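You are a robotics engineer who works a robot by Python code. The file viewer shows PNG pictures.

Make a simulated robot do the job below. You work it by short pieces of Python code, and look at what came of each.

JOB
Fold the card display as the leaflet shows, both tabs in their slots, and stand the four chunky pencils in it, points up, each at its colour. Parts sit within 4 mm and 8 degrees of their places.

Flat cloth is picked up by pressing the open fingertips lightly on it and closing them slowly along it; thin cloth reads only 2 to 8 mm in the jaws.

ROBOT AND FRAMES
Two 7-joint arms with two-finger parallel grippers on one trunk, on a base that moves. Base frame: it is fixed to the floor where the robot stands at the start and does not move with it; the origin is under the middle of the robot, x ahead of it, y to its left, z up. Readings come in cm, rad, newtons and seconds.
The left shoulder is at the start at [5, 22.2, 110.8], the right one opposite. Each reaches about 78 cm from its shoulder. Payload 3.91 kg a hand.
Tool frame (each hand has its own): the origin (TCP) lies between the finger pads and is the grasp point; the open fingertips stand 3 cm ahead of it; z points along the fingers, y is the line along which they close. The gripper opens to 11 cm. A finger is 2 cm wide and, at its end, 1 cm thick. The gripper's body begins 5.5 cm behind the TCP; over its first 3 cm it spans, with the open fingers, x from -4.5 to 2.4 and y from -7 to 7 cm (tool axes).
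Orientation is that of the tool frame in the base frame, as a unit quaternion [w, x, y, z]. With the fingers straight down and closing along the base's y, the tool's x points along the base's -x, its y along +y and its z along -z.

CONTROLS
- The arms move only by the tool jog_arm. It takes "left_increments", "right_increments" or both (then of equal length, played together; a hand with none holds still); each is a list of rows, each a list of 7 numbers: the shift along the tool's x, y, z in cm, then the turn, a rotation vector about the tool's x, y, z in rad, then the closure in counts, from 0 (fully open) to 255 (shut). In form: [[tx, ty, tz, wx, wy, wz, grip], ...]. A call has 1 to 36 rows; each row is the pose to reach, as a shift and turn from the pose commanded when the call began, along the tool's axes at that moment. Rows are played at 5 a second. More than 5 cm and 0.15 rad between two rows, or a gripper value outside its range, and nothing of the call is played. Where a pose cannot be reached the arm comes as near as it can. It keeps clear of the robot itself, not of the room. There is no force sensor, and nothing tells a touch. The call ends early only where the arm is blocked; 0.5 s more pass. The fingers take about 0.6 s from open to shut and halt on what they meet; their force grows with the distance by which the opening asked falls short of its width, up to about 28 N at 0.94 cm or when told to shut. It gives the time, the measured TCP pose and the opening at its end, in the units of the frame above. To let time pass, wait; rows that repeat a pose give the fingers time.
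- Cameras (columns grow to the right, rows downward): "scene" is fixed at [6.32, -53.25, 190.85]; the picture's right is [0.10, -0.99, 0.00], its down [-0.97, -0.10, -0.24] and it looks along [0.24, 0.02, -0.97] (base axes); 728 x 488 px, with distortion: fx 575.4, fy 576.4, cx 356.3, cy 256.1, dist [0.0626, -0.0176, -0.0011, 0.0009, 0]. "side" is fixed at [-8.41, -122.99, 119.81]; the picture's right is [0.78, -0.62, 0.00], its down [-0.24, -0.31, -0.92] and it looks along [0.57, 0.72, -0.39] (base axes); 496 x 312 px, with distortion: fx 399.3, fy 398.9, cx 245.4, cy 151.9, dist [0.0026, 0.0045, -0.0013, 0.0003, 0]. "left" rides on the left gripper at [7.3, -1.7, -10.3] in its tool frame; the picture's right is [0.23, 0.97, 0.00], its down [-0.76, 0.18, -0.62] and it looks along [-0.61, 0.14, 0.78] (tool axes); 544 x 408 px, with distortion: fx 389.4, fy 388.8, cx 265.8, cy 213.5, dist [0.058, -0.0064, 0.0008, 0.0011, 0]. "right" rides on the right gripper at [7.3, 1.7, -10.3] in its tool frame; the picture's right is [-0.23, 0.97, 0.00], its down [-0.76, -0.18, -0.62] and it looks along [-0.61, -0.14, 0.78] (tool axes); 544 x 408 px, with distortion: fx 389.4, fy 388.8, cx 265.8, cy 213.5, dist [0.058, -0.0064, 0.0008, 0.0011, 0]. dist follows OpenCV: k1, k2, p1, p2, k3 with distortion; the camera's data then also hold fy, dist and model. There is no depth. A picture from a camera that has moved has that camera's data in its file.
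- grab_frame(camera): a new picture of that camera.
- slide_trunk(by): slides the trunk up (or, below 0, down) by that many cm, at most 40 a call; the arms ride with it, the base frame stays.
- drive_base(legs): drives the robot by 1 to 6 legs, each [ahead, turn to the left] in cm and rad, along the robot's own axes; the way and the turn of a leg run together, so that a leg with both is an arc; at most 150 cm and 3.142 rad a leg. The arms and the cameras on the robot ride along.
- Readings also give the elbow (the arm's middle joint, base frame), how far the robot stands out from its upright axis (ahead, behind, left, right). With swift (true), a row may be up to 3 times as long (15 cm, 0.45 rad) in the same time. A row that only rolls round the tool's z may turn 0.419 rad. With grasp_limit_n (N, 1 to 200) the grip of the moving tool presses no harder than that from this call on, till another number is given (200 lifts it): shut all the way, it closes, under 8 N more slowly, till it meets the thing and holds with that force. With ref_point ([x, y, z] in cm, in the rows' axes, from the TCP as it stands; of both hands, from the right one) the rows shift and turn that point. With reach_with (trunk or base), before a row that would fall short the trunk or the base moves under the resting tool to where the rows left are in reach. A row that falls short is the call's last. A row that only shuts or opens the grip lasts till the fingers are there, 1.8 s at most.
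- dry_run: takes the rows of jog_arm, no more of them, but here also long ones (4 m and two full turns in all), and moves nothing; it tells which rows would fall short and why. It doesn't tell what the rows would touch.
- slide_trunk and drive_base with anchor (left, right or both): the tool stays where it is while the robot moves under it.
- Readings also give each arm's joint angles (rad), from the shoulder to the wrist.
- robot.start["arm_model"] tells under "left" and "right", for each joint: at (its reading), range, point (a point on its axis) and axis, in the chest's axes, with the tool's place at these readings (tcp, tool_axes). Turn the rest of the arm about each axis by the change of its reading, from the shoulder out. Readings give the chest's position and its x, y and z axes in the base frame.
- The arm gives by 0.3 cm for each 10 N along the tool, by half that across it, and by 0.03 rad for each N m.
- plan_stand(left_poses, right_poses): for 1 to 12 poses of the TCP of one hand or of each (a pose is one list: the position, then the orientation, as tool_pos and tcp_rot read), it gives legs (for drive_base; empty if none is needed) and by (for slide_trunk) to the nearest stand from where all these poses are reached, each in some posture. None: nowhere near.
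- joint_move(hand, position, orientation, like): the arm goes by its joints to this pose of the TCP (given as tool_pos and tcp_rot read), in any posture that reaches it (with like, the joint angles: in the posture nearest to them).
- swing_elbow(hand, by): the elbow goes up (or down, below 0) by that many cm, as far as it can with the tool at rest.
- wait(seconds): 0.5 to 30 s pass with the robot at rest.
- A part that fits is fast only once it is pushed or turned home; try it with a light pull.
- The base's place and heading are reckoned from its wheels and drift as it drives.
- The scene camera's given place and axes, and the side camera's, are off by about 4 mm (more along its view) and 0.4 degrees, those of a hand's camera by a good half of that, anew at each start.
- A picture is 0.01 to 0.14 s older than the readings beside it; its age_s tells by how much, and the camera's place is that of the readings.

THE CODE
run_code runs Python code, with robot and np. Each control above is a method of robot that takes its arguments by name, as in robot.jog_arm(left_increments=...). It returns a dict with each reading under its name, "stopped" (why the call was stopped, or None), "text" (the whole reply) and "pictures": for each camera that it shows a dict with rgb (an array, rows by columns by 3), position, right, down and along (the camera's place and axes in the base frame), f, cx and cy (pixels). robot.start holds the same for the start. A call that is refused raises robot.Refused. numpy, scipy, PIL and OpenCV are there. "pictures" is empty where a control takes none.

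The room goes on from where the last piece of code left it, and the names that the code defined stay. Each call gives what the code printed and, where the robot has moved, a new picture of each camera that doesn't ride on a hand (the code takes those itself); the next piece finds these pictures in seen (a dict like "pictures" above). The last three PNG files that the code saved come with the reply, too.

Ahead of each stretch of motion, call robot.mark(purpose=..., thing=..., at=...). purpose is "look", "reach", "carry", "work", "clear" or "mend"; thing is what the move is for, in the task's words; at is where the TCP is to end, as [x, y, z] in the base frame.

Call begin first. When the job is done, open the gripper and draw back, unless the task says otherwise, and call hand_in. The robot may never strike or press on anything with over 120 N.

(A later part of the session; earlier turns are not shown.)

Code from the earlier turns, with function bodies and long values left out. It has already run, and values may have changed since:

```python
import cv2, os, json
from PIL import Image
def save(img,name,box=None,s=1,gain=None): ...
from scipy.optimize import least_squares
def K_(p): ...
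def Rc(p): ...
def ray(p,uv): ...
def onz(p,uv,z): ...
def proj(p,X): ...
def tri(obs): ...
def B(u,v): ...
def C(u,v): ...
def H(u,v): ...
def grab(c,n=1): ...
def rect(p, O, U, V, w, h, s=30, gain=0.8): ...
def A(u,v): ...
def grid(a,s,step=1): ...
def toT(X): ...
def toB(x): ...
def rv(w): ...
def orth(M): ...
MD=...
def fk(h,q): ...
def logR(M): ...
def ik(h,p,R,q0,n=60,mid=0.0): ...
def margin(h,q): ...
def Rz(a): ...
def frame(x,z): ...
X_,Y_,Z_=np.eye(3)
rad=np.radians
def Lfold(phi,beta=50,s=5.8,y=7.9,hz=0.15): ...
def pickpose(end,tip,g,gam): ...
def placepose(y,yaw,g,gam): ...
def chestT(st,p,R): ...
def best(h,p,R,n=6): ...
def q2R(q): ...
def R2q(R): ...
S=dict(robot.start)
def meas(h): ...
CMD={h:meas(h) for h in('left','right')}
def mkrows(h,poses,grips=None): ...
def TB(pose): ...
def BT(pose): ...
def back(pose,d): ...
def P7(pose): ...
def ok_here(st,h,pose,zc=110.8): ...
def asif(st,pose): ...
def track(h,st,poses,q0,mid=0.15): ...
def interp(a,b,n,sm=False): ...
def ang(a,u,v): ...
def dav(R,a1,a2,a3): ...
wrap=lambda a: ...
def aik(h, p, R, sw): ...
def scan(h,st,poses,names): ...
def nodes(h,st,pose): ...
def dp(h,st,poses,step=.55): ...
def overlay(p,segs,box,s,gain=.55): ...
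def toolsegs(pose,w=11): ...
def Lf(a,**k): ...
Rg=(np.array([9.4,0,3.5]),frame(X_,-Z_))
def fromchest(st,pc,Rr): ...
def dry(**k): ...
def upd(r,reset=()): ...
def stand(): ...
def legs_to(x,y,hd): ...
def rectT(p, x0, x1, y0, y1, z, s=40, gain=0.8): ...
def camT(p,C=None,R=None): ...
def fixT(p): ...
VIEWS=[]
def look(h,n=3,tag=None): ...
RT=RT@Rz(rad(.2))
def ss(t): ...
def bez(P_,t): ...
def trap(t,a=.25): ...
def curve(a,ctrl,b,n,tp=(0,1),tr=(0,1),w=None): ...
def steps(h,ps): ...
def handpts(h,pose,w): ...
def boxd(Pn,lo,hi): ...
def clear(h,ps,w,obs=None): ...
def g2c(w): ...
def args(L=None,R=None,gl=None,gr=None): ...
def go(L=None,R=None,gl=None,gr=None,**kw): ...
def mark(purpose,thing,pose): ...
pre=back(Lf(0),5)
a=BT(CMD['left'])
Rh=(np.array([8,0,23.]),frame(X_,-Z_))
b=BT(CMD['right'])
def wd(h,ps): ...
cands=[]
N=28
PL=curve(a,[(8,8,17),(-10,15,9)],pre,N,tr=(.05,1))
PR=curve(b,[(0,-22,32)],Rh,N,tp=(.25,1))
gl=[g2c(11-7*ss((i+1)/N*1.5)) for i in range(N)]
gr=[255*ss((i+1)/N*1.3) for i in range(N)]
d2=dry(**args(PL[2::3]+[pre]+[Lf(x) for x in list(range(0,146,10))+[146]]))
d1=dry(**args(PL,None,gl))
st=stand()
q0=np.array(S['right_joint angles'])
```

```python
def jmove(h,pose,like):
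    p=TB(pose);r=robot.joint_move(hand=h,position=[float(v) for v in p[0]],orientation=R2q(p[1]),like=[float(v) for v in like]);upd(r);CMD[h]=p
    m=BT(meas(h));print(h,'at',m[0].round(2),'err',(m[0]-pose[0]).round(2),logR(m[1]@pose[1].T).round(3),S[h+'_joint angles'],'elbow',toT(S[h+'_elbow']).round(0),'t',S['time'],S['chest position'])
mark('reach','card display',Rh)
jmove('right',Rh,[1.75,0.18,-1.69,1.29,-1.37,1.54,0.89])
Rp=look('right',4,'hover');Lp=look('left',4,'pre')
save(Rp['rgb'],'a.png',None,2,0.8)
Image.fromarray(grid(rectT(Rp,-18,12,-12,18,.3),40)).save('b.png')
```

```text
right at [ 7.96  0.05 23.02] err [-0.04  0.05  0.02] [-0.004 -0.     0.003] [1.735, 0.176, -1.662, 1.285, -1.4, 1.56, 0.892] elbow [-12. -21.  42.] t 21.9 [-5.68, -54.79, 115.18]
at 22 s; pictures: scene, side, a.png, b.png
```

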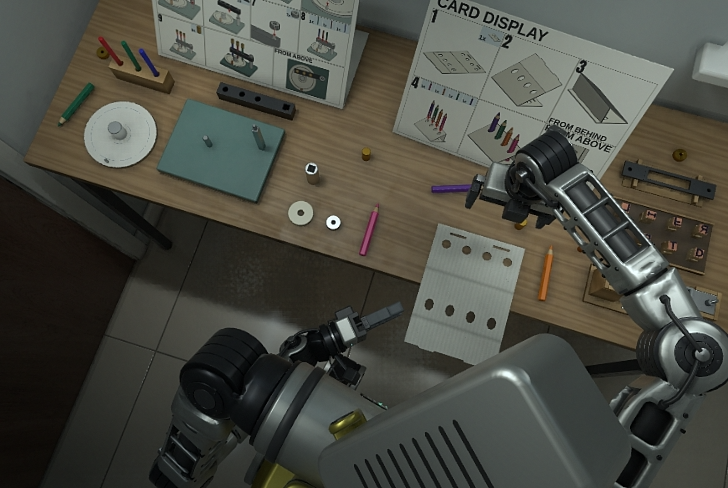

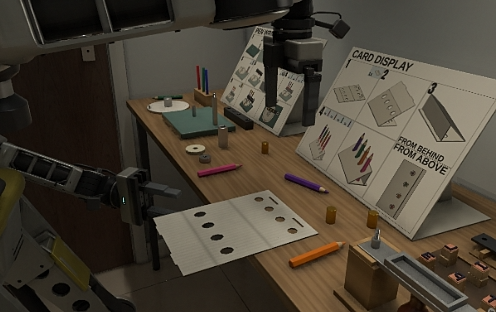

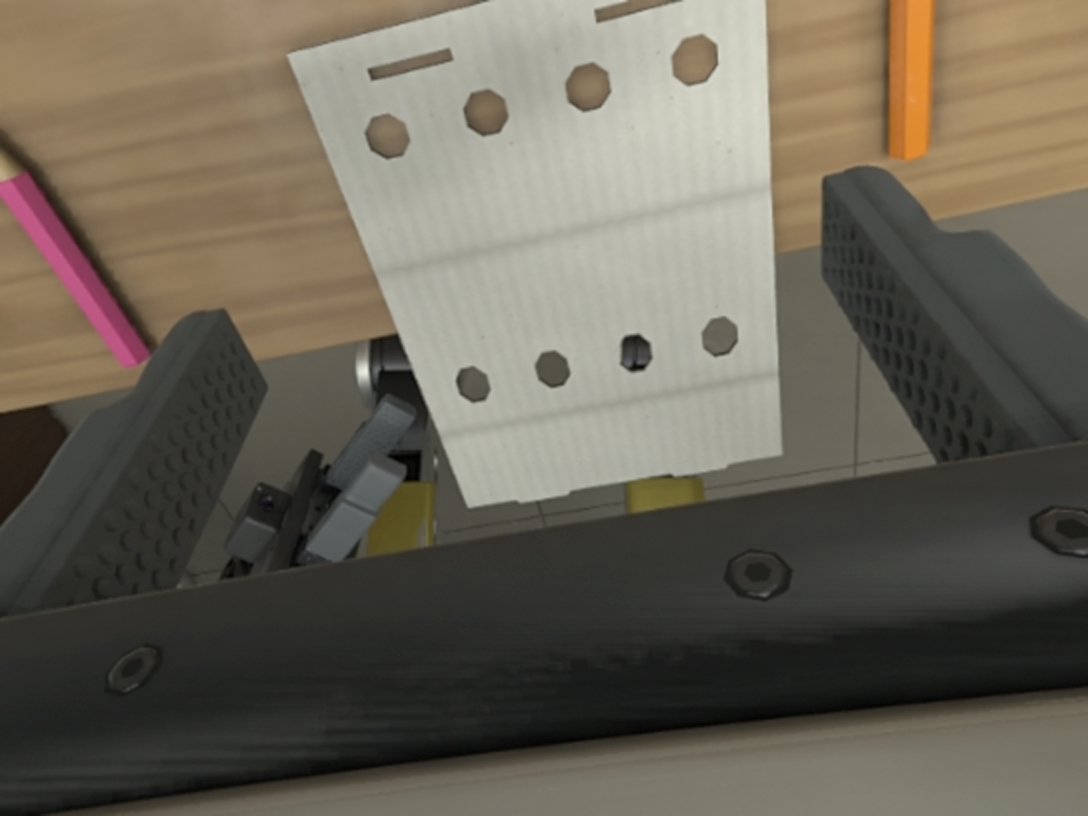

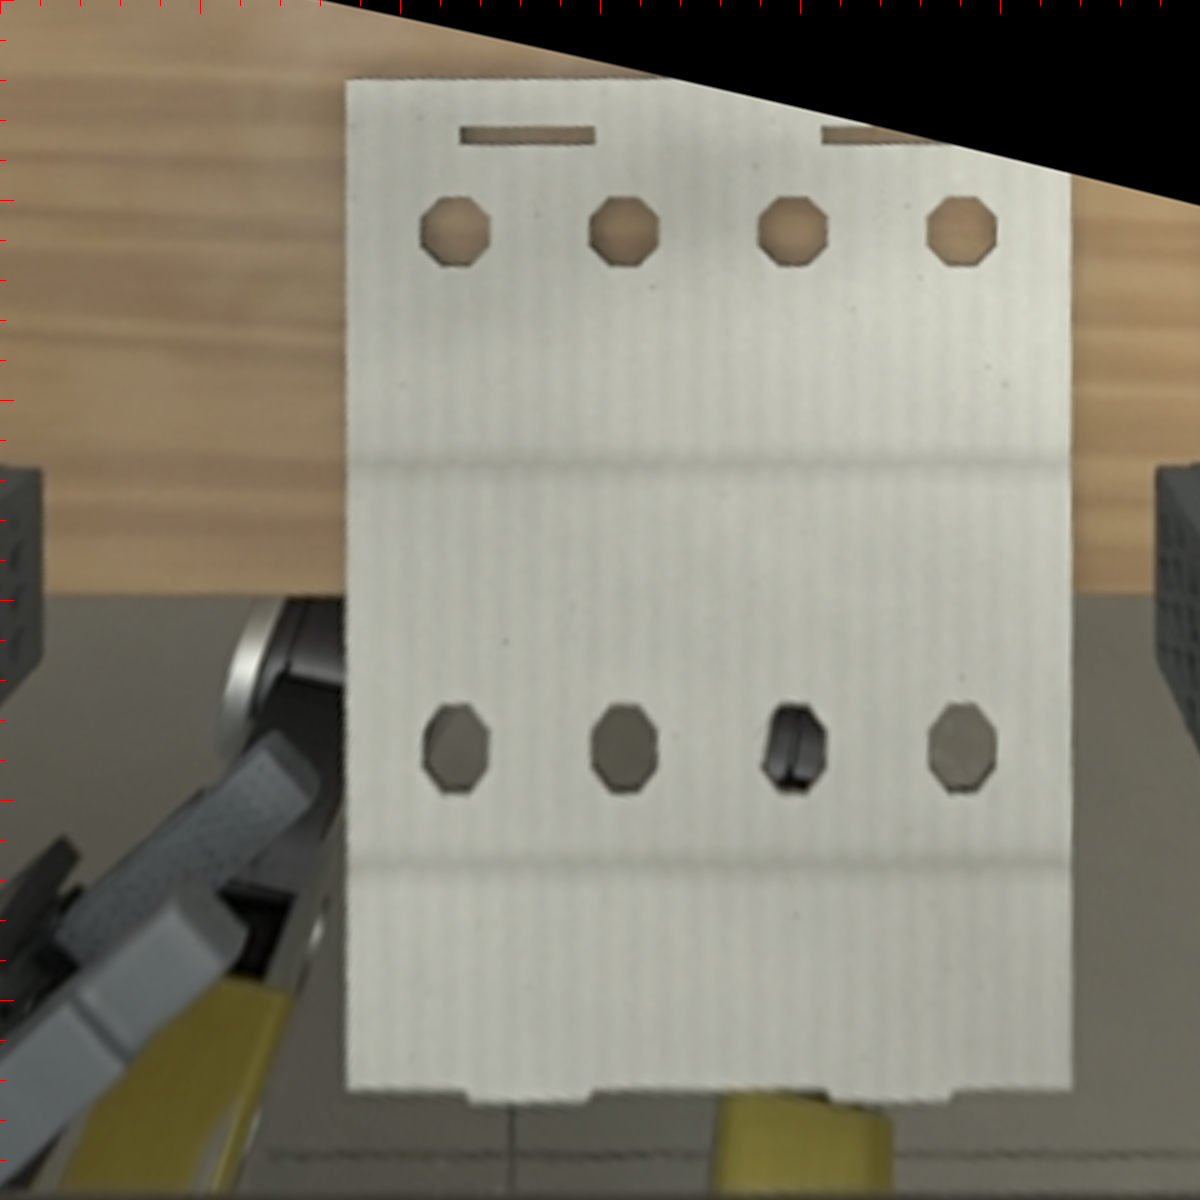

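```python
def crop(p,c,hw=20,s=12,gain=.6):
    x0,y0=int(c[0])-hw,int(c[1])-hw;im=np.pad(p['rgb'],((60,60),(60,60),(0,0)))[y0+60:y0+60+2*hw,x0+60:x0+60+2*hw]
    a=cv2.resize(im,None,fx=s,fy=s,interpolation=cv2.INTER_CUBIC).astype(float);a=(a/max(1,a.max())).clip(0,1)**gain*255;a=a.astype(np.uint8).copy()
    for i in range(2*hw):
        if (x0+i)%5==0:
            u=int((i+.5)*s);a[:8,u]=(255,0,0);a[-8:,u]=(255,0,0)
            if (x0+i)%10==0: cv2.putText(a,str(x0+i),(u-14,22),0,.45,(255,0,0),1)
        if (y0+i)%5==0:
            u=int((i+.5)*s);a[u,:8]=(255,0,0);a[u,-8:]=(255,0,0)
            if (y0+i)%10==0: cv2.putText(a,str(y0+i),(10,u+5),0,.45,(255,0,0),1)
    for i in range(2*hw):
        for j in range(2*hw):
            if (x0+i)%10==0 and (y0+j)%10==0: cv2.circle(a,(int((i+.5)*s),int((j+.5)*s)),1,(255,255,0),-1)
    return a
def sheet(L,name,cols=2):
    while len(L)%cols: L.append(np.zeros_like(L[0]))
    Image.fromarray(np.vstack([np.hstack(L[i:i+cols]) for i in range(0,len(L),cols)])).save(name)
La=VIEWS[0];Ra=VIEWS[1]
sheet([crop(La,(105,125),35,9),crop(La,(410,183),35,9),crop(Rp,(118,175),35,9),crop(Rp,(420,112),35,9)],'a.png')
sheet([crop(Lp,(205,135),35,9),crop(Lp,(325,167),35,9),crop(Rp,(190,220),35,9),crop(Lp,(240,175),35,9)],'b.png')
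sheet([crop(Lp,(290,35),35,9),crop(Lp,(265,95),35,9)],'c.png')
```

```text
at 22 s; pictures: a.png, b.png, c.png
```

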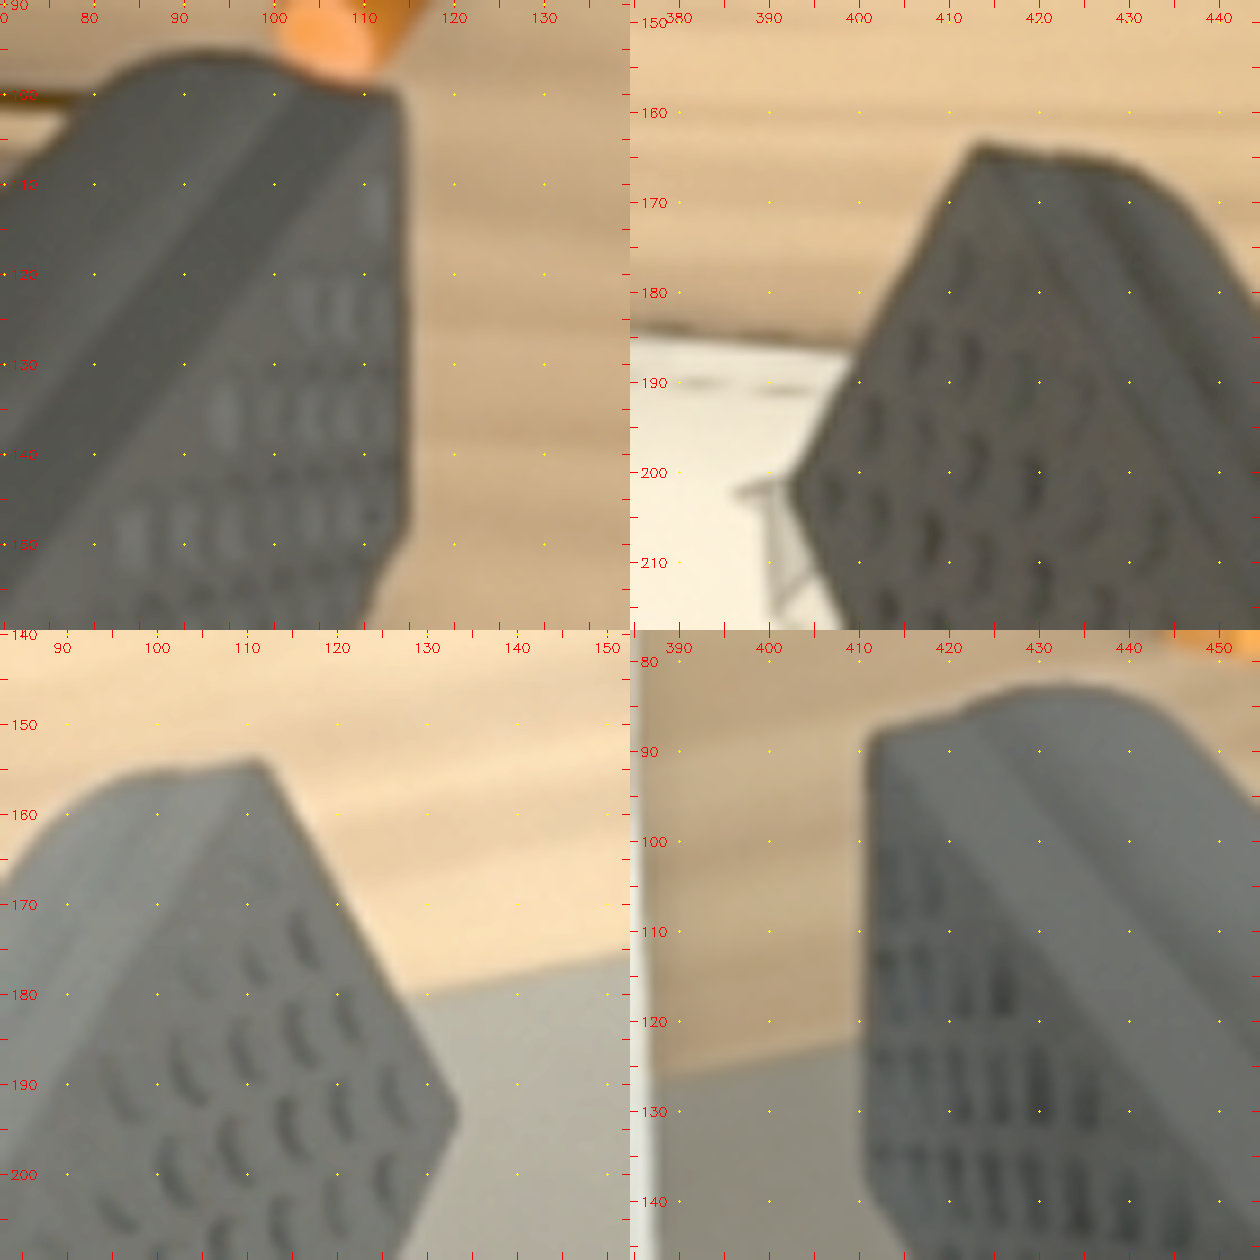

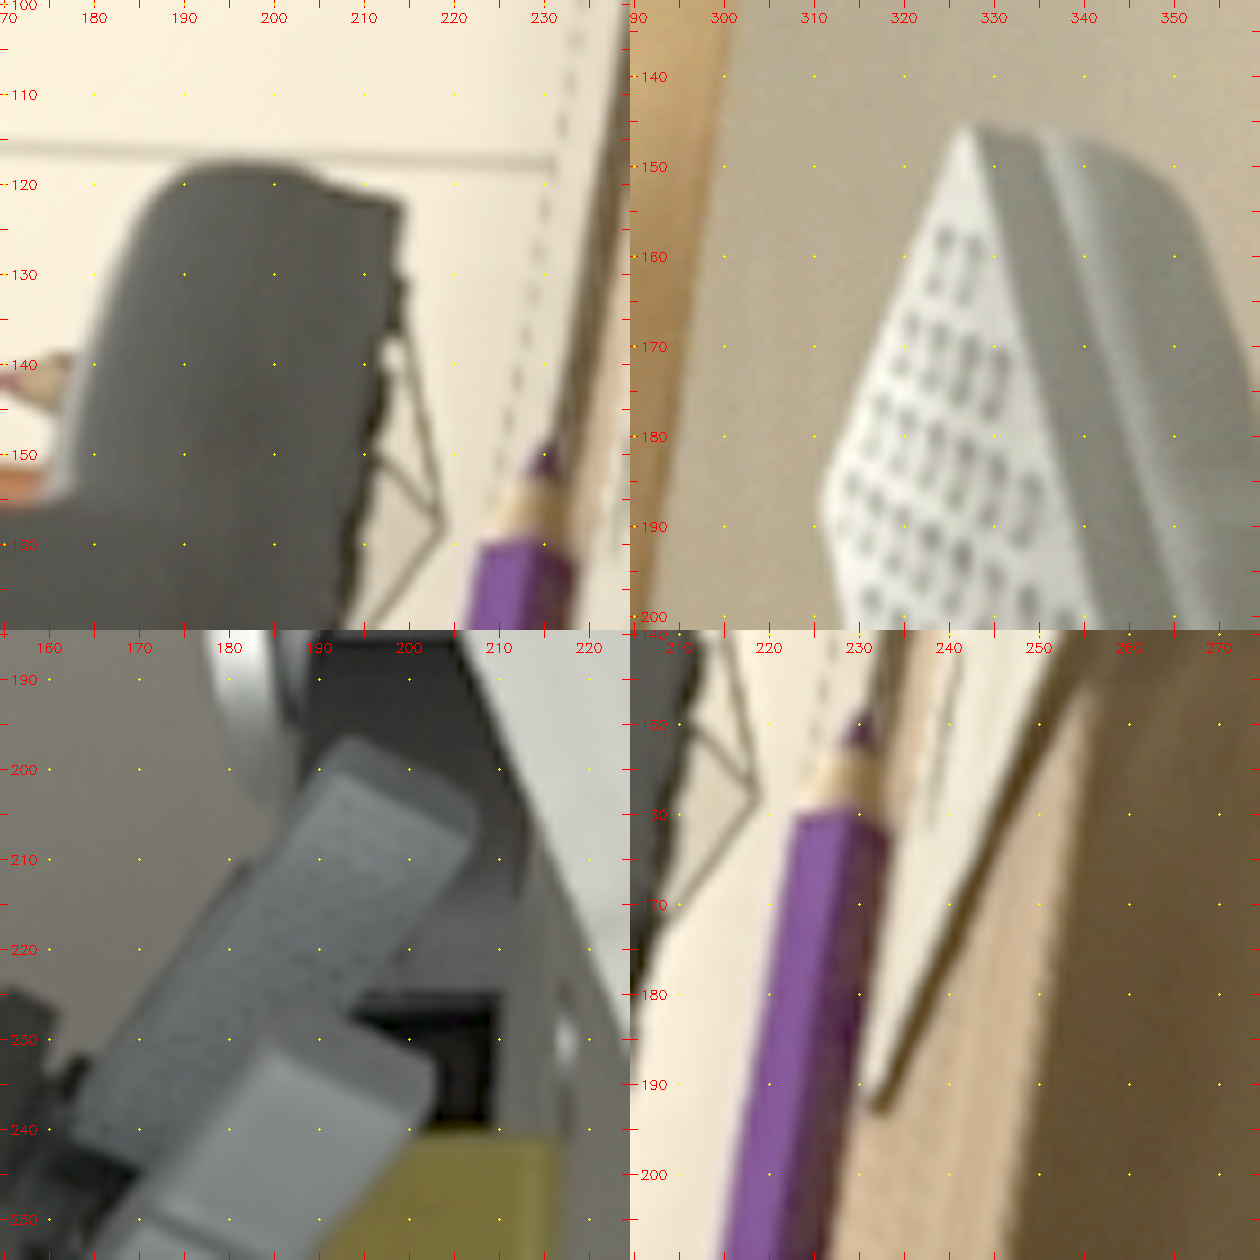

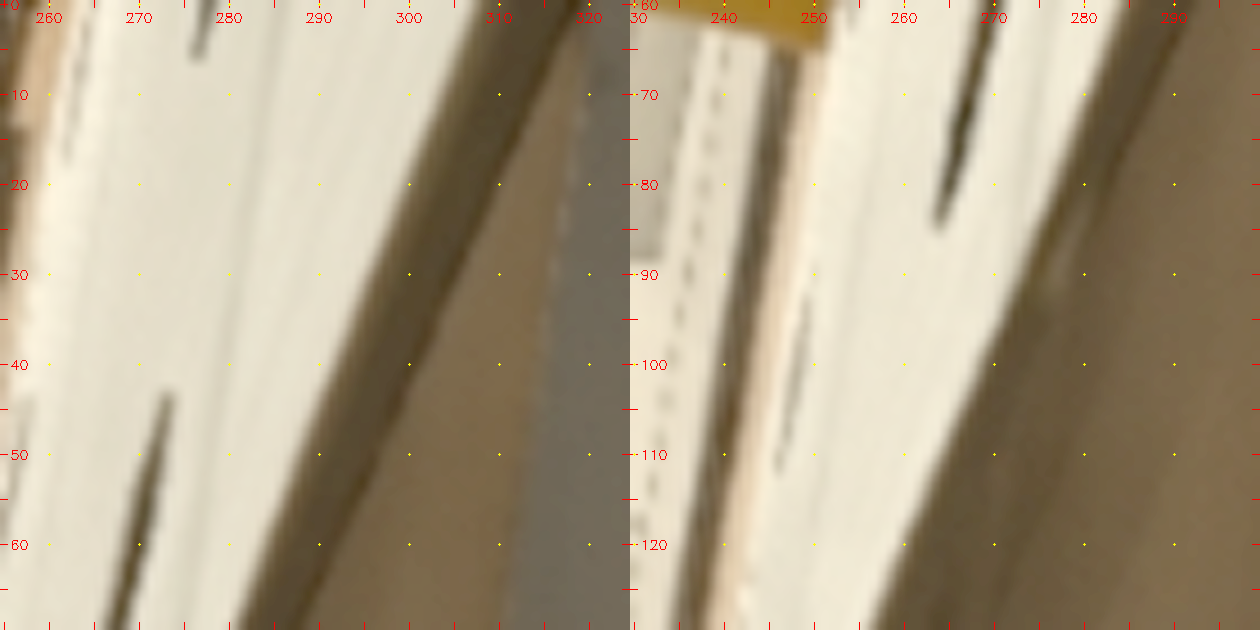

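```python
Rh_v=VIEWS[2+0] if False else Rp
def r2uv(p,u,v,x1,y1,z,s=40): return proj(p,toB([x1-v/s,y1-u/s,z]))[0]
CARD={'cL':(9.55,9),'cR':(9.55,-9),'nL':(-15.55,9),'nR':(-15.55,-9),'s1':(8.16,4.5),'s2':(8.16,-4.5)}
for i,y in enumerate((6.3,2.1,-2.1,-6.3)): CARD['h%d'%(i+1)]=(5.78,y);CARD['e%d'%(i+1)]=(-7.07,y)
oR={k:r2uv(Rp,u,v,12,18,.3) for k,(u,v) in dict(h1=(455,231),h2=(624,231),h3=(793,231),h4=(962,231),e1=(456,748),e2=(624.5,748),e3=(793.5,748),e4=(962.5,748),cL=(346.5,79),nL=(346.5,1089.5),nR=(1072.5,1088),s1=(527.5,135)).items()}
def b6(u,v): return (190+(u+.5)/6-.5,(v+.5)/6-.5)
oLa=dict(cR=b6(112,348),cL=b6(1161,369),h4=b6(264,106),h3=b6(525,112),h2=b6(784,117),h1=b6(1045,121),s2=b6(376,268),s1=b6(910,278))
oRa={'cR':H(1010,253),'h4':H(1058,181)}
oLp={'e1':(268.7,64),'cL':(230.8,191.8)}
FING=[(La,10.98,{(1,-1):(114.3,99.5),(-1,-1):(115.2,148.3),(1,1):(413,163),(-1,1):(391.7,202)}),
      (Rp,11.01,{(1,-1):(112,153.7),(-1,-1):(133.7,193.2),(1,1):(410.8,87.8),(-1,1):(410.1,137.5)}),
      (Lp,4.05,{(1,-1):(214.5,121.8),(1,1):(326.5,145.3),(-1,1):(310.5,187.5)})]
def relcam(p):
    t,R=p['tool'];return R.T@(p['position']-t),orth(Rc(p))@R
NOM={'left':relcam(La),'right':relcam(Ra)}
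for p in(La,Lp,Ra,Rp): print(p['hand'],relcam(p)[0],logR(relcam(p)[1].T@NOM[p['hand']][1]))
MNT={'left':np.zeros(6),'right':np.zeros(6)}
def fixcam(p,m=None):
    m=MNT[p['hand']] if m is None else m;t,R=p['tool'];q=dict(p);c,M=NOM[p['hand']]
    q['position']=t+R@(c+m[:3]);A_=M@rv(m[3:]).T@R.T;q['right'],q['down'],q['along']=A_;return q
def resid(x,show=False):
    m={'left':x[:6],'right':x[6:12]};c=x[12:15];yaw=x[15];fa,fz,fy=x[16:19];scl=x[19];th=x[20];tilt=x[21]
    Rcard=Rz(yaw)@rv(np.array([0,tilt,0]))
    cp=lambda k,dz=0:toB(c+Rcard@np.array([k[0]*scl,k[1]*scl,dz]))
    r=[]
    for p,o,sg in((Rp,oR,.4),(La,oLa,.4),(Ra,oRa,1.),(Lp,oLp,1.)):
        q=fixcam(p,m[p['hand']]);e=(proj(q,[cp(CARD[k]) for k in o])-np.array(list(o.values())));r+=list(e.ravel()/sg)
        if show:print(p['hand'],p['tag'],e.round(1).tolist())
    q=fixcam(Lp,m['left'])
    for dz,pts in((0,[(307.2,0),(281,69),(256.5,129)]),(-th,[(318.3,0),(287.5,69),(233.8,193)])):
        line=proj(q,[cp((xx,9),dz) for xx in np.linspace(-14,10,25)]);e=[np.interp(v,line[:,1],line[:,0])-u for u,v in pts];r+=list(np.array(e)/.5)
        if show:print('edge',np.round(e,1))
    for p,w,o in FING:
        t,R=p['tool'];q=fixcam(p,m[p['hand']]);e=proj(q,[t+R@np.array([a_*fa,b_*(w/2+fy),fz]) for a_,b_ in o])-np.array(list(o.values()));r+=list(e.ravel()/.6)
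        if show:print('fing',e.round(1).tolist())
    t,R=Lp['tool'];e=proj(fixcam(Rp,m['right']),[t+R@np.array([a_*fa,4.05/2+fy,fz]) for a_ in(-1,1)])-np.array([(192,200.3),(207,208.8)]);r+=list(e.ravel()/.6)
    if show:print('cross',e.round(1).tolist())
    for h in m: r+=list(m[h][:3]/.2)+list(m[h][3:]/rad(.25))
    r+=[(fa-1)/.2,(fz-3)/.1,fy/.15,(scl-1)/.004,(th-.3)/.05,tilt/.003]
    return np.array(r)
x0=np.r_[np.zeros(12),0,0,.3,0,1,3,0,1,.3,0];so=least_squares(resid,x0);x=so.x;resid(x,True)
sd_=np.sqrt(np.diag(np.linalg.inv(so.jac.T@so.jac)));print(x.round(3));print(sd_.round(3),so.cost*2,len(so.fun))
```

```text
left [  7.505  -1.82  -10.315] [0. 0. 0.]
left [  7.46   -1.803 -10.19 ] [0.002 0.001 0.   ]
right [  7.214   1.602 -10.286] [0. 0. 0.]
right [  7.446   1.714 -10.29 ] [ 0.004 -0.001  0.001]
right hover [[-0.0, 0.3], [0.0, 0.2], [0.1, 0.0], [0.2, -0.2], [0.2, 0.0], [0.2, -0.1], [0.3, -0.1], [0.3, -0.2], [-0.2, 0.6], [0.5, -0.3], [0.1, -0.2], [-0.1, 0.4]]
left arrive [[-0.3, 0.0], [0.3, -0.2], [-0.4, -0.0], [-0.3, 0.0], [0.1, 0.0], [0.2, -0.1], [-0.3, -0.0], [0.2, -0.0]]
right arrive [[0.4, 0.7], [-0.1, -0.1]]
left pre [[2.7, -3.9], [-1.1, 2.4]]
edge [-0.9  0.6  0.3]
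edge [-2.2  2.7 -0.1]
fing [[-0.1, -0.5], [-0.5, -0.6], [0.1, 0.4], [-0.1, 0.5]]
fing [[-0.2, -0.7], [0.1, -0.6], [-0.0, 0.5], [0.3, 0.2]]
fing [[1.1, -0.4], [-0.1, -0.1], [0.3, -0.7]]
cross [[-1.9, 0.2], [-2.1, -0.6]]
[-0.308  0.059  0.224 -0.001  0.008 -0.005 -0.214  0.315  0.002  0.004 -0.003 -0.001 -0.085  0.046  0.371  0.005  0.955  2.87   0.047  1.006  0.275 -0.003]
[0.034 0.022 0.079 0.001 0.001 0.001 0.028 0.024 0.075 0.001 0.001 0.001 0.027 0.024 0.017 0.001 0.008 0.06  0.014 0.002 0.014 0.001] 152.18693350863165 98
at 22 s; pictures: none, as the robot has not moved
```

```python
for i in range(3):
  for h in('left','right'):
    r=robot.grab_frame(camera=h);p=r['pictures'][h]
    if i==0 and h=='left':print(list(r.keys()),r['text'])
    if h+'_tool_pos' in r:
        p['tool']=(np.array(r[h+'_tool_pos']),q2R(r[h+'_tcp_rot']));print(h,r[h+'_tool_pos'],r[h+'_tcp_rot'],relcam(p)[0])
    print(h,p['position'],p['along'])
for h in('left','right'):
    p=dict(robot.start['pictures'][h]);p['tool']=(np.array(robot.start[h+'_tool_pos']),q2R(robot.start[h+'_tcp_rot']));print(relcam(p))
print(Lp['position'],Rp['position'])
```

```text
['stopped', 'text', 'taken', 'pictures'] taken
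left [ 11.24 -52.64  79.83] [ 0.918 -0.371 -0.139]
right [ 45.93 -78.15 111.17] [-0.567  0.259 -0.782]
left [ 11.24 -52.64  79.83] [ 0.918 -0.371 -0.139]
right [ 45.93 -78.15 111.17] [-0.567  0.259 -0.782]
left [ 11.24 -52.64  79.83] [ 0.918 -0.371 -0.139]
right [ 45.93 -78.15 111.17] [-0.567  0.259 -0.782]
(array([  7.351,  -1.53 , -10.335]), array([[ 0.228,  0.974, -0.   ],
       [-0.762,  0.178, -0.623],
       [-0.607,  0.142,  0.782]]))
(array([  7.284,   1.836, -10.286]), array([[-0.226,  0.974,  0.003],
       [-0.762, -0.175, -0.623],
       [-0.606, -0.143,  0.782]]))
[ 11.24 -52.64  79.83] [ 45.93 -78.15 111.17]
at 22 s; pictures: none, as the robot has not moved
```

```python
NOM={'left':(np.array([7.33,-1.71,-10.3]),orth(np.array([[.228,.9737,0],[-.762,.178,-.6225],[-.606,.142,.7827]]))),
     'right':(np.array([7.33,1.71,-10.3]),orth(np.array([[-.228,.9737,0],[-.762,-.178,-.6225],[-.606,-.142,.7827]])))}
def fuse(p):
    if 'read' not in p: p['read']=p['tool']
    t,R=p['read'];c,M=NOM[p['hand']];R2=orth(Rc(p)).T@M;Rm=R@rv(.6*logR(R.T@R2));t2=p['position']-R2@c
    p['tool']=((t+t2)/2,Rm);return p
for p in VIEWS: fuse(p)
def look(h,n=3,tag=None):
    p=grab(h,n);p['tool']=meas(h);p['hand']=h;p['tag']=tag;p['grip']=S[h+'_grip_width'];p['cmd']=CMD[h];VIEWS.append(fuse(p));return p
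def nudge(p,d):
    q=dict(p);q['tool']=(p['tool'][0]+d[:3],rv(d[3:])@p['tool'][1]);return q
def resid(x,show=False):
    m={'left':x[:6],'right':x[6:12]};c=x[12:15];yaw=x[15];fa,fz,fy=x[16:19];scl=x[19];th=x[20];tilt=x[21];dv=x[22:].reshape(4,6)
    Rp_,La_,Ra_,Lp_=[nudge(p,d) for p,d in zip((Rp,La,Ra,Lp),dv)]
    Rcard=Rz(yaw)
    cp=lambda k,dz=0:toB(c+Rcard@np.array([k[0]*scl,k[1]*scl,dz+min(0,k[0]+3.4)*tilt]))
    r=[]
    for p,o,sg in((Rp_,oR,.4),(La_,oLa,.4),(Ra_,oRa,1.),(Lp_,oLp,2.)):
        q=fixcam(p,m[p['hand']]);e=(proj(q,[cp(CARD[k]) for k in o])-np.array(list(o.values())));r+=list(e.ravel()/sg)
        if show:print(p['hand'],p['tag'],e.round(1).tolist())
    q=fixcam(Lp_,m['left'])
    for dz,pts in((0,[(307.2,0),(281,69),(256.5,129)]),(-th,[(318.3,0),(233.8,193)])):
        line=proj(q,[cp((xx,9),dz) for xx in np.linspace(-14,10,25)]);e=[np.interp(v,line[:,1],line[:,0])-u for u,v in pts];r+=list(np.array(e)/.5)
        if show:print('edge',np.round(e,1))
    for p,w,o in FING:
        t,R=p['tool'];q=fixcam(p,m[p['hand']]);e=proj(q,[t+R@np.array([a_*fa,b_*(w/2+fy),fz]) for a_,b_ in o])-np.array(list(o.values()));r+=list(e.ravel()/.6)
        if show:print('fing',e.round(1).tolist())
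    t,R=Lp_['tool'];e=proj(fixcam(Rp_,m['right']),[t+R@np.array([a_*fa,4.05/2+fy,fz]) for a_ in(-1,1)])-np.array([(192,200.3),(207,208.8)]);r+=list(e.ravel()/.6)
    if show:print('cross',e.round(1).tolist())
    for h in m: r+=list(m[h][:3]/.2)+list(m[h][3:]/rad(.25))
    r+=[(fa-1)/.2,(fz-3)/.1,fy/.15,(scl-1)/.004,(th-.3)/.05,tilt/.01]+list((dv/np.array([.07,.07,.03,.0015,.0015,.0015])).ravel())
    return np.array(r)
x0=np.r_[np.zeros(12),0,0,.3,0,1,3,0,1,.3,0,np.zeros(24)];so=least_squares(resid,x0);x=so.x;resid(x,True)
sd_=np.sqrt(np.diag(np.linalg.inv(so.jac.T@so.jac)));print(x[:22].round(3));print(sd_[:22].round(3),so.cost*2,len(so.fun));print(x[22:].reshape(4,6).round(3))
print(BT(Lp['tool'])[0],BT(CMD['left'])[0],BT(Rp['tool'])[0],BT(CMD['right'])[0])
```

```text
right hover [[-0.0, 0.2], [0.0, 0.1], [0.1, -0.0], [0.2, -0.1], [0.0, 0.1], [0.2, 0.1], [0.2, 0.0], [0.2, -0.0], [-0.1, 0.3], [0.3, -0.4], [-0.1, -0.2], [-0.0, 0.2]]
left arrive [[-0.1, -0.1], [0.1, -0.3], [-0.2, 0.0], [-0.1, 0.1], [0.1, 0.1], [0.1, 0.1], [-0.2, -0.0], [0.2, -0.0]]
right arrive [[0.3, 0.5], [-0.2, -0.2]]
left pre [[1.7, -2.3], [-1.3, 1.8]]
edge [-1.1  1.5 -0.2]
edge [-0.2  0.2]
fing [[-0.2, -0.2], [-0.6, -0.2], [-0.0, 0.2], [-0.3, 0.3]]
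fing [[-0.2, -0.3], [0.2, -0.1], [-0.2, 0.1], [0.3, 0.1]]
fing [[0.9, -0.2], [-0.0, -0.1], [0.4, -0.8]]
cross [[-1.3, 0.2], [-1.3, -0.6]]
[-0.053 -0.084  0.24  -0.004  0.002 -0.002 -0.351  0.202 -0.009  0.    -0.001  0.    -0.025  0.061  0.454  0.002  0.959  2.89   0.056  1.004  0.338  0.01 ]
[0.048 0.036 0.082 0.002 0.003 0.002 0.037 0.036 0.078 0.002 0.002 0.002 0.053 0.05  0.039 0.002 0.008 0.066 0.017 0.002 0.017 0.004] 58.24326312497079 121
[[-0.079  0.014  0.005  0.    -0.     0.   ]
 [-0.019 -0.016  0.005 -0.     0.     0.   ]
 [ 0.012 -0.006  0.001 -0.    -0.    -0.   ]
 [ 0.087  0.008 -0.011  0.     0.001  0.   ]]
[-11.373  13.688   0.242] [-11.353  13.645   0.15 ] [ 8.012  0.056 23.022] [ 8. -0. 23.]
at 22 s; pictures: none, as the robot has not moved
```

```python
MNT={'left':x[:6].copy(),'right':x[6:12].copy()};FA,FZ,FY=x[16:19]
C0=toB([-0.025,0.06,0.10]);RT=RT@Rz(0.002);ZT=C0[2]
def cam(p): return camT(fixcam(p)) if 'hand' in p else fixT(p)
def line(a,b,n): return curve(a,[],b,n)
g0=Lf(0);PL=line(BT(CMD['left']),g0,7);gl=[g2c(4-2.4*(i+1)/7) for i in range(7)]
mark('reach','card display',g0);go(PL,None,gl)
Lp=look('left',3,'g0');Rp=look('right',3,'g0')
def cardsegs(phi=0,psi=0,off=(0,0,0),yaw=0,t=.3,base=0):
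    f=rad(phi);g=rad(phi+psi);o=[];Ry=Rz(yaw);off=np.array(off,float)
    d1=np.array([-np.cos(f),0,np.sin(f)]);n1=np.array([np.sin(f),0,np.cos(f)]);d2=np.array([-np.cos(g),0,np.sin(g)]);n2=np.array([np.sin(g),0,np.cos(g)]);h0=np.array([0,0,t/2]);h1=h0+9.95*d1
    db=np.array([np.cos(rad(base)),0,-np.sin(rad(base))]);nb=np.array([np.sin(rad(base)),0,np.cos(rad(base))])
    W=lambda L:np.array(L)@Ry.T+off
    pb=lambda a,y:h0+a*db+y*Y_+nb*t/2
    o.append((W([pb(0,9),pb(9.57,9),pb(9.57,-9),pb(0,-9),pb(0,9)]),(255,0,0)))
    for y in(4.5,-4.5):o.append((W([pb(7.95,y+1.68),pb(8.4,y+1.68),pb(8.4,y-1.68),pb(7.95,y-1.68),pb(7.95,y+1.68)]),(255,0,0)))
    sd1=1 if phi<60 else -1
    ps=lambda a,y:h0+a*d1+y*Y_+sd1*n1*t/2
    o.append((W([ps(0,9),ps(9.95,9),ps(9.95,-9),ps(0,-9),ps(0,9)]),(0,200,0)))
    for y in(6.3,2.1,-2.1,-6.3):
        an=(np.arange(9)+.5)*np.pi/4
        o.append((W([pb(5.79+.96*np.cos(a),y+.96*np.sin(a)) for a in an]),(255,0,0)));o.append((W([ps(7.08+1.25*np.cos(a),y+.93*np.sin(a)) for a in an]),(0,200,0)))
    pk=lambda a,y:h1+a*d2+y*Y_+sd1*n2*t/2
    o.append((W([pk(0,9),pk(5.63,9),pk(5.63,6.03),pk(5.95,5.95),pk(5.95,3.05),pk(5.63,2.97),pk(5.63,-2.97),pk(5.95,-3.05),pk(5.95,-5.95),pk(5.63,-6.03),pk(5.63,-9),pk(0,-9),pk(0,9)]),(0,80,255)))
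    return o
def dense(segs,n=6):
    return [(np.vstack([np.linspace(a,b,n) for a,b in zip(p[:-1],p[1:])]) if len(p)>1 else p,c) for p,c in segs]
def show(p,segs,name,box=None,s=2.2,gain=.75):
    q=cam(p);box=box or (0,0,p['rgb'].shape[1],p['rgb'].shape[0]);out=[]
    for pts,c in dense(segs):
        cc=(pts-q['position'])@Rc(q).T;okk=(cc[:,2]>1)&(np.hypot(cc[:,0],cc[:,1])<1.3*cc[:,2])
        if okk.sum()>(1 if len(pts)>1 else 0): out.append((pts[okk],c))
    Image.fromarray(overlay(q,out,box,s,gain)).save(name)
show(Lp,cardsegs(),'a.png',(130,0,430,300),3.5);show(Rp,cardsegs(),'b.png')
```

```text
left at [-7.93  9.92  0.17] err [ 0.08 -0.01  0.02] rot err [-0.002  0.001 -0.003] w 1.64 q [-0.536, 0.218, -0.368, 1.826, -0.588, 0.377, 2.115] elbow [-42.  40.  11.]
left joints allow a turn about the tool's z of [0.175, -2.269]
t 24.4 chest [-5.69, -54.8, 115.12]
at 24 s; pictures: scene, side, a.png, b.png
```

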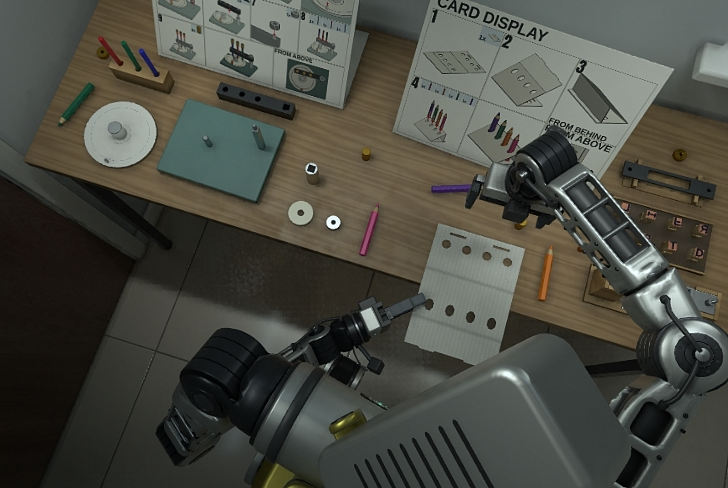

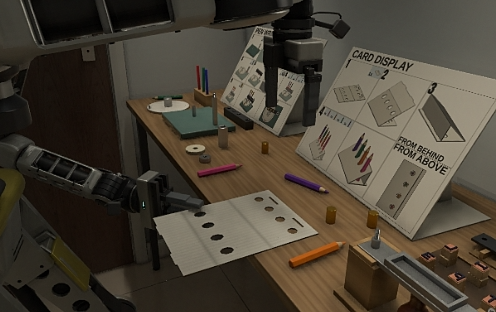

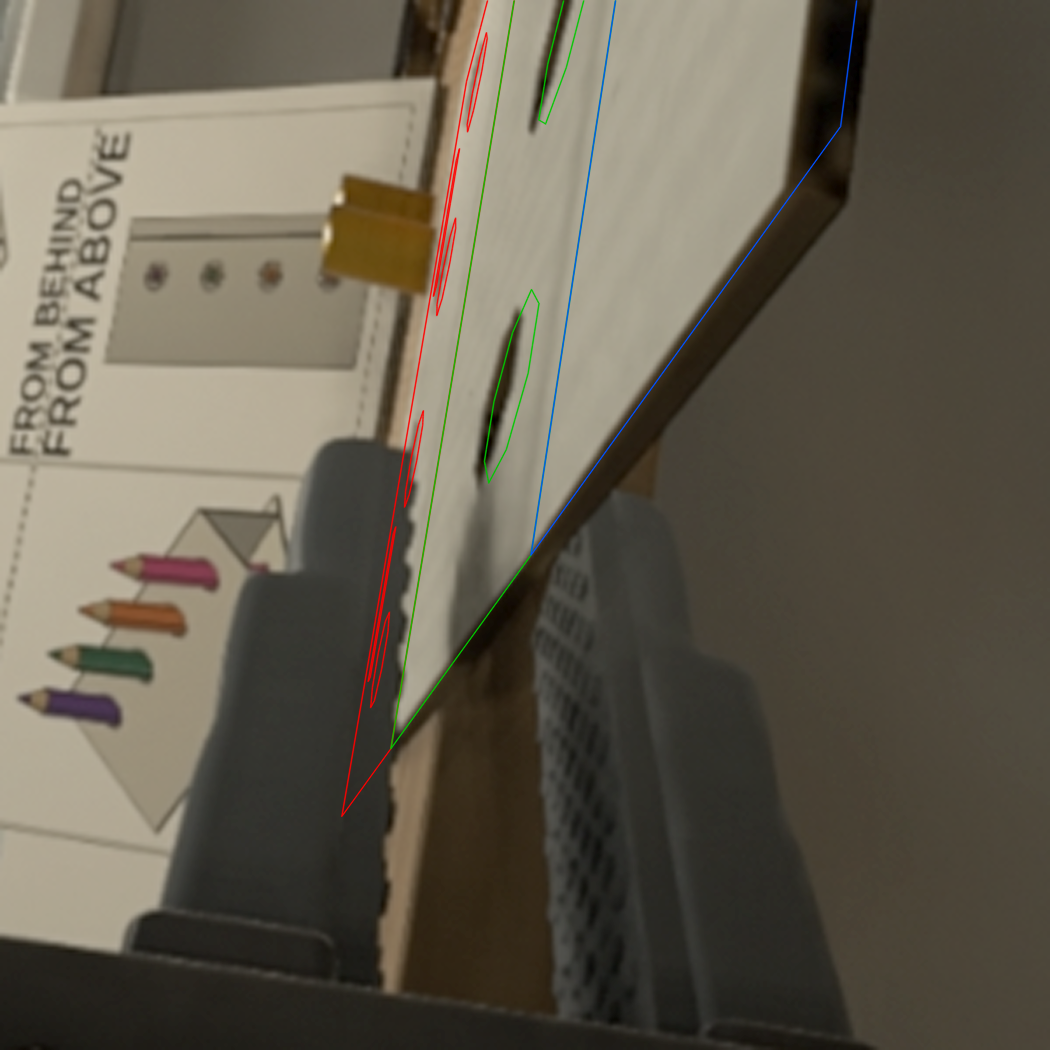

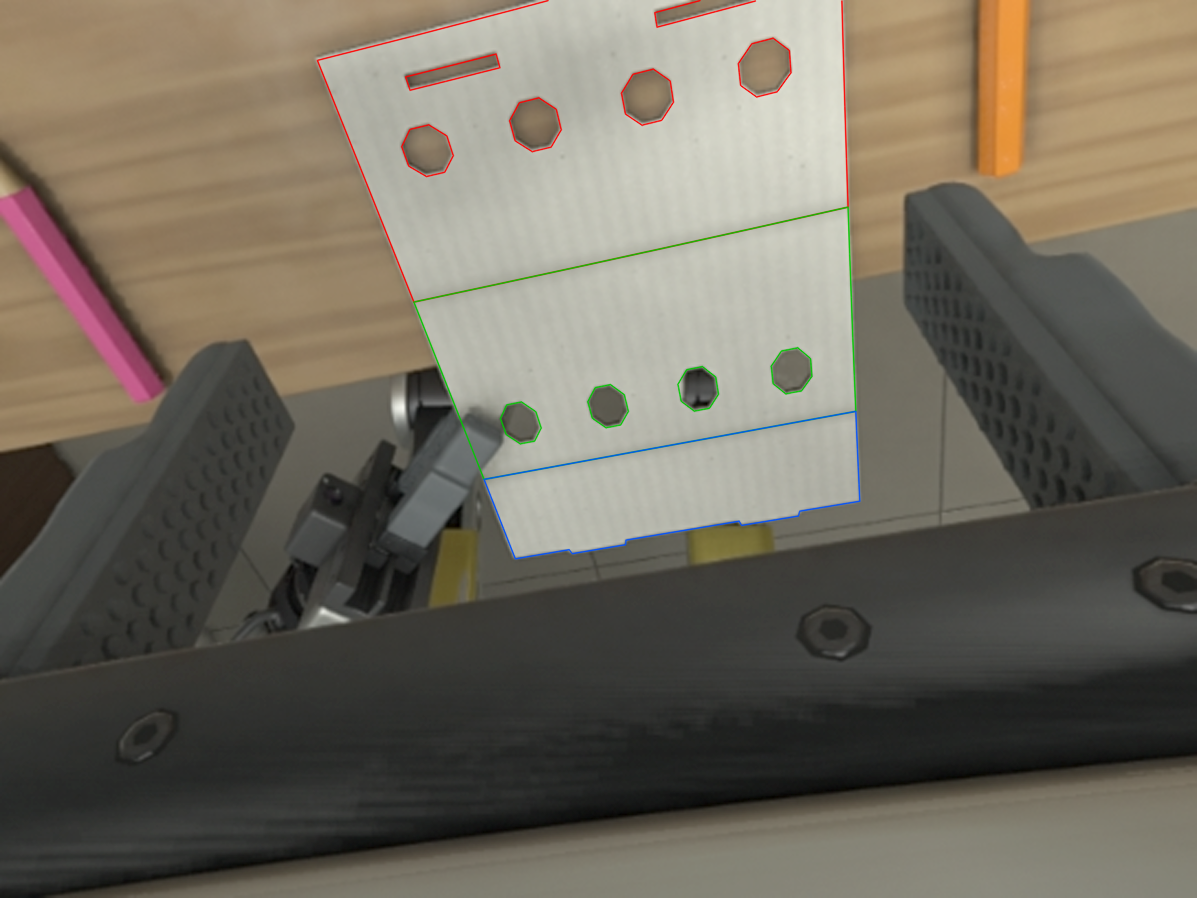

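```python
def S35(u,v): return (130+(u+.5)/3.5-.5,(v+.5)/3.5-.5)
q=cam(Lp);print(q['position'],BT(Lp['tool'])[0])
def f(x):
    off=x[:3];tl=x[3];th=x[4];cp=lambda a,y,dz=0:np.array([a,y,.3+dz+(a+7)*tl])+off
    e=list((proj(q,[cp(-15.58,9),cp(-15.58,9,-th),cp(-7.08,6.3)])-np.array([S35(787,187),S35(847,203),S35(498,395)])).ravel()/1.5)
    for dz,pts in((0,[S35(401,728),S35(530,545),S35(660,368)]),(-th,[S35(660,437)])):
        ln=proj(q,[cp(a,9,dz) for a in np.linspace(-15.5,2,30)]);e+=[(np.interp(v,ln[:,1],ln[:,0])-u) for u,v in pts]
    return np.array(e+[x[0]/.15,x[1]/.15,tl/.01])
so=least_squares(f,[0,0,0,0,.3]);print(so.x,so.fun.round(1))
```

```text
[-20.166  12.521   2.017] [-8.032  9.875  0.24 ]
[0.29  0.093 0.087 0.001 0.266] [ 0.2 -0.2  0.5 -0.4 -0.7  2.1  0.1  0.6 -0.5 -0.3  1.9  0.6  0.1]
at 24 s; pictures: none, as the robot has not moved
```

```python
mark('work','card display',g0);go([g0],None,[255])
Lp=look('left',3,'closed');Rp=look('right',3,'closed')
def fingsegs(pose,w):
    p,R=pose;f=lambda L:np.array(L,float)@R.T+p;o=[]
    for sg in(1,-1):
        y0=sg*(w/2+FY);y1=sg*(w/2+1)
        o.append((f([[-FA,y0,FZ],[FA,y0,FZ],[FA,y1,FZ],[-FA,y1,FZ],[-FA,y0,FZ]]),(255,255,0)))
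        for x_ in(FA,-FA):o.append((f([[x_,y0,FZ],[x_,y0,-3]]),(0,255,255)))
    return o
show(Lp,cardsegs(),'a.png',(130,0,430,300),3.5);show(Rp,cardsegs()+fingsegs(BT(CMD['left']),S['left_grip_width']),'b.png',(160,140,280,260),9)
```

```text
left at [-7.92  9.95  0.16] err [0.08 0.02 0.01] rot err [-0.001 -0.001 -0.002] w 0.23 q [-0.536, 0.218, -0.368, 1.824, -0.588, 0.379, 2.115] elbow [-42.  40.  11.]
left joints allow a turn about the tool's z of [0.175, -2.269]
t 25.1 chest [-5.68, -54.79, 115.12]
at 25 s; pictures: scene, side, a.png, b.png
```

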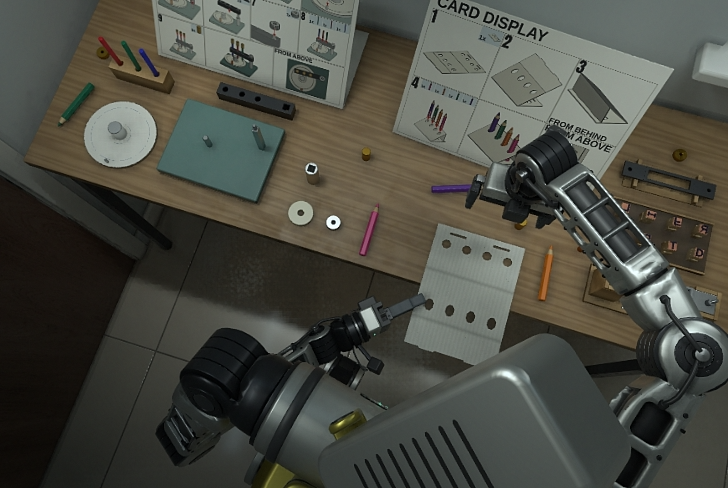

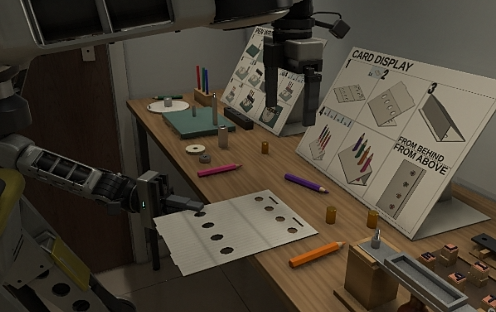

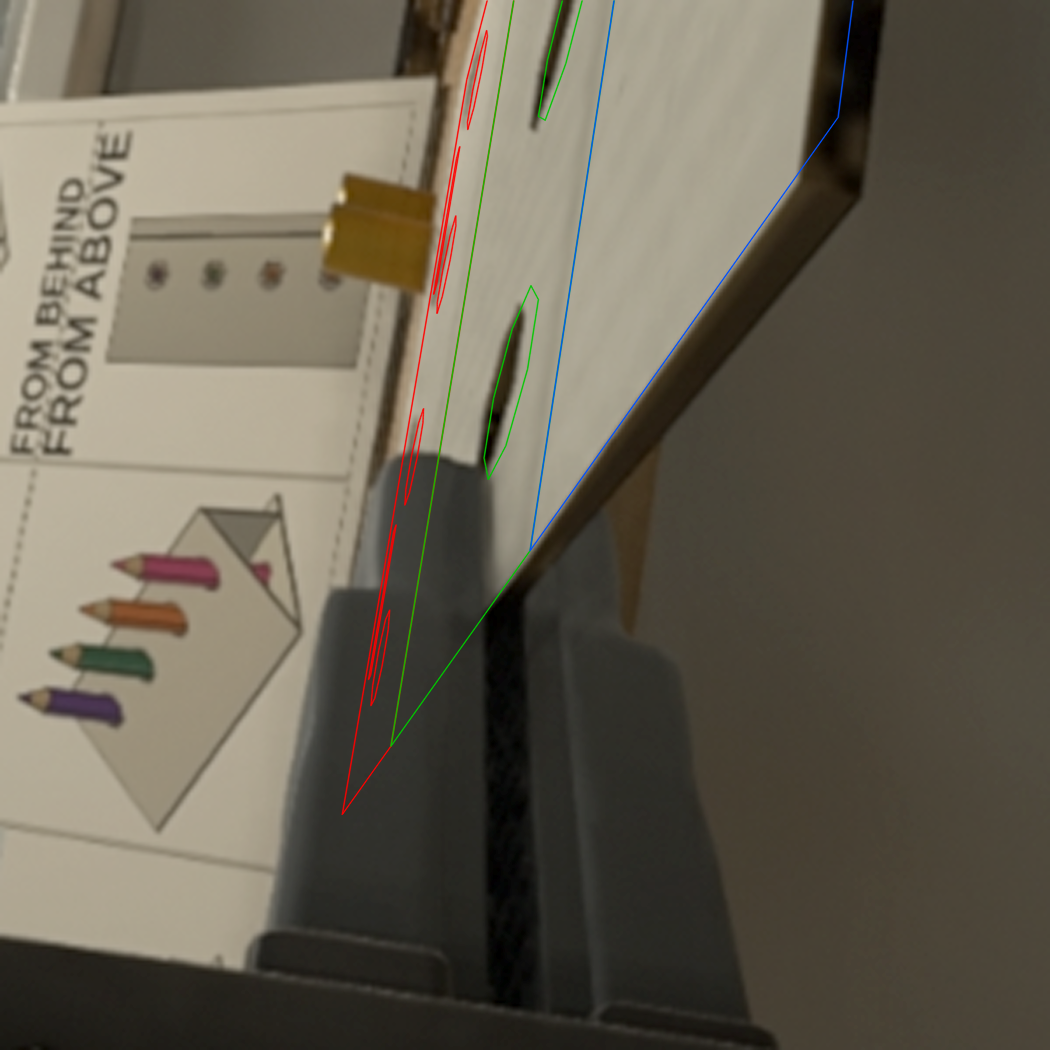

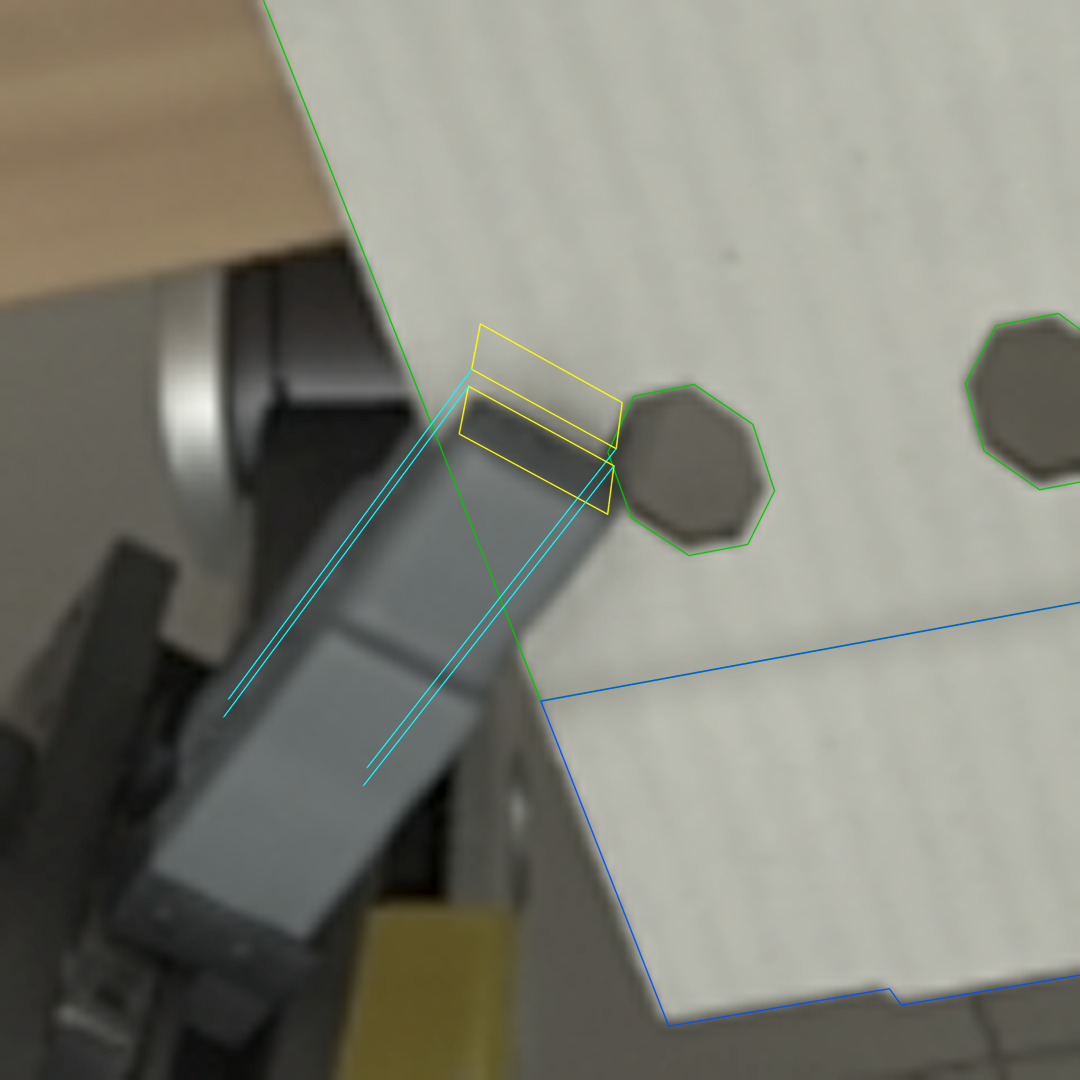

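```python
HG=np.array([0.2,0,0.15])
def Lh(phi,d=(0,0,0)):
    Ry=rv(Y_*rad(phi));return HG+Ry@(g0[0]-HG)+np.array(d)+[0,0,.04*min(1,phi/30)],Ry@g0[1]
def ramp(a,b,n): return [a+(b-a)*trap((i+1)/n,.2) for i in range(n)]
PL=[Lh(f_) for f_ in ramp(0,40,10)]
print(steps('left',PL),dry(**args([Lh(f_) for f_ in range(5,150,5)])))
mark('work','card display',PL[-1]);go(PL)
Lp=look('left',3,'f40');Rp=look('right',3,'f40');sdn=grab('side',3)
show(Lp,cardsegs(40),'a.png');show(Rp,cardsegs(40),'b.png');save(sdn['rgb'],'c.png',(130,140,350,290),5,.7)
```

```text
(np.float64(0.72), np.float64(0.087)) every row is in reach
left at [-6.17 10.    5.6 ] err [-0.08  0.07  0.13] rot err [ 0.    -0.011 -0.001] w 0.23 q [-0.133, 0.73, -0.754, 2.258, 0.03, -0.522, 2.534] elbow [-28.  50.  14.]
left joints allow a turn about the tool's z of [6.283, -1.745]
t 27.6 chest [-5.7, -54.79, 115.19]
at 28 s; pictures: scene, side, a.png, b.png, c.png
```

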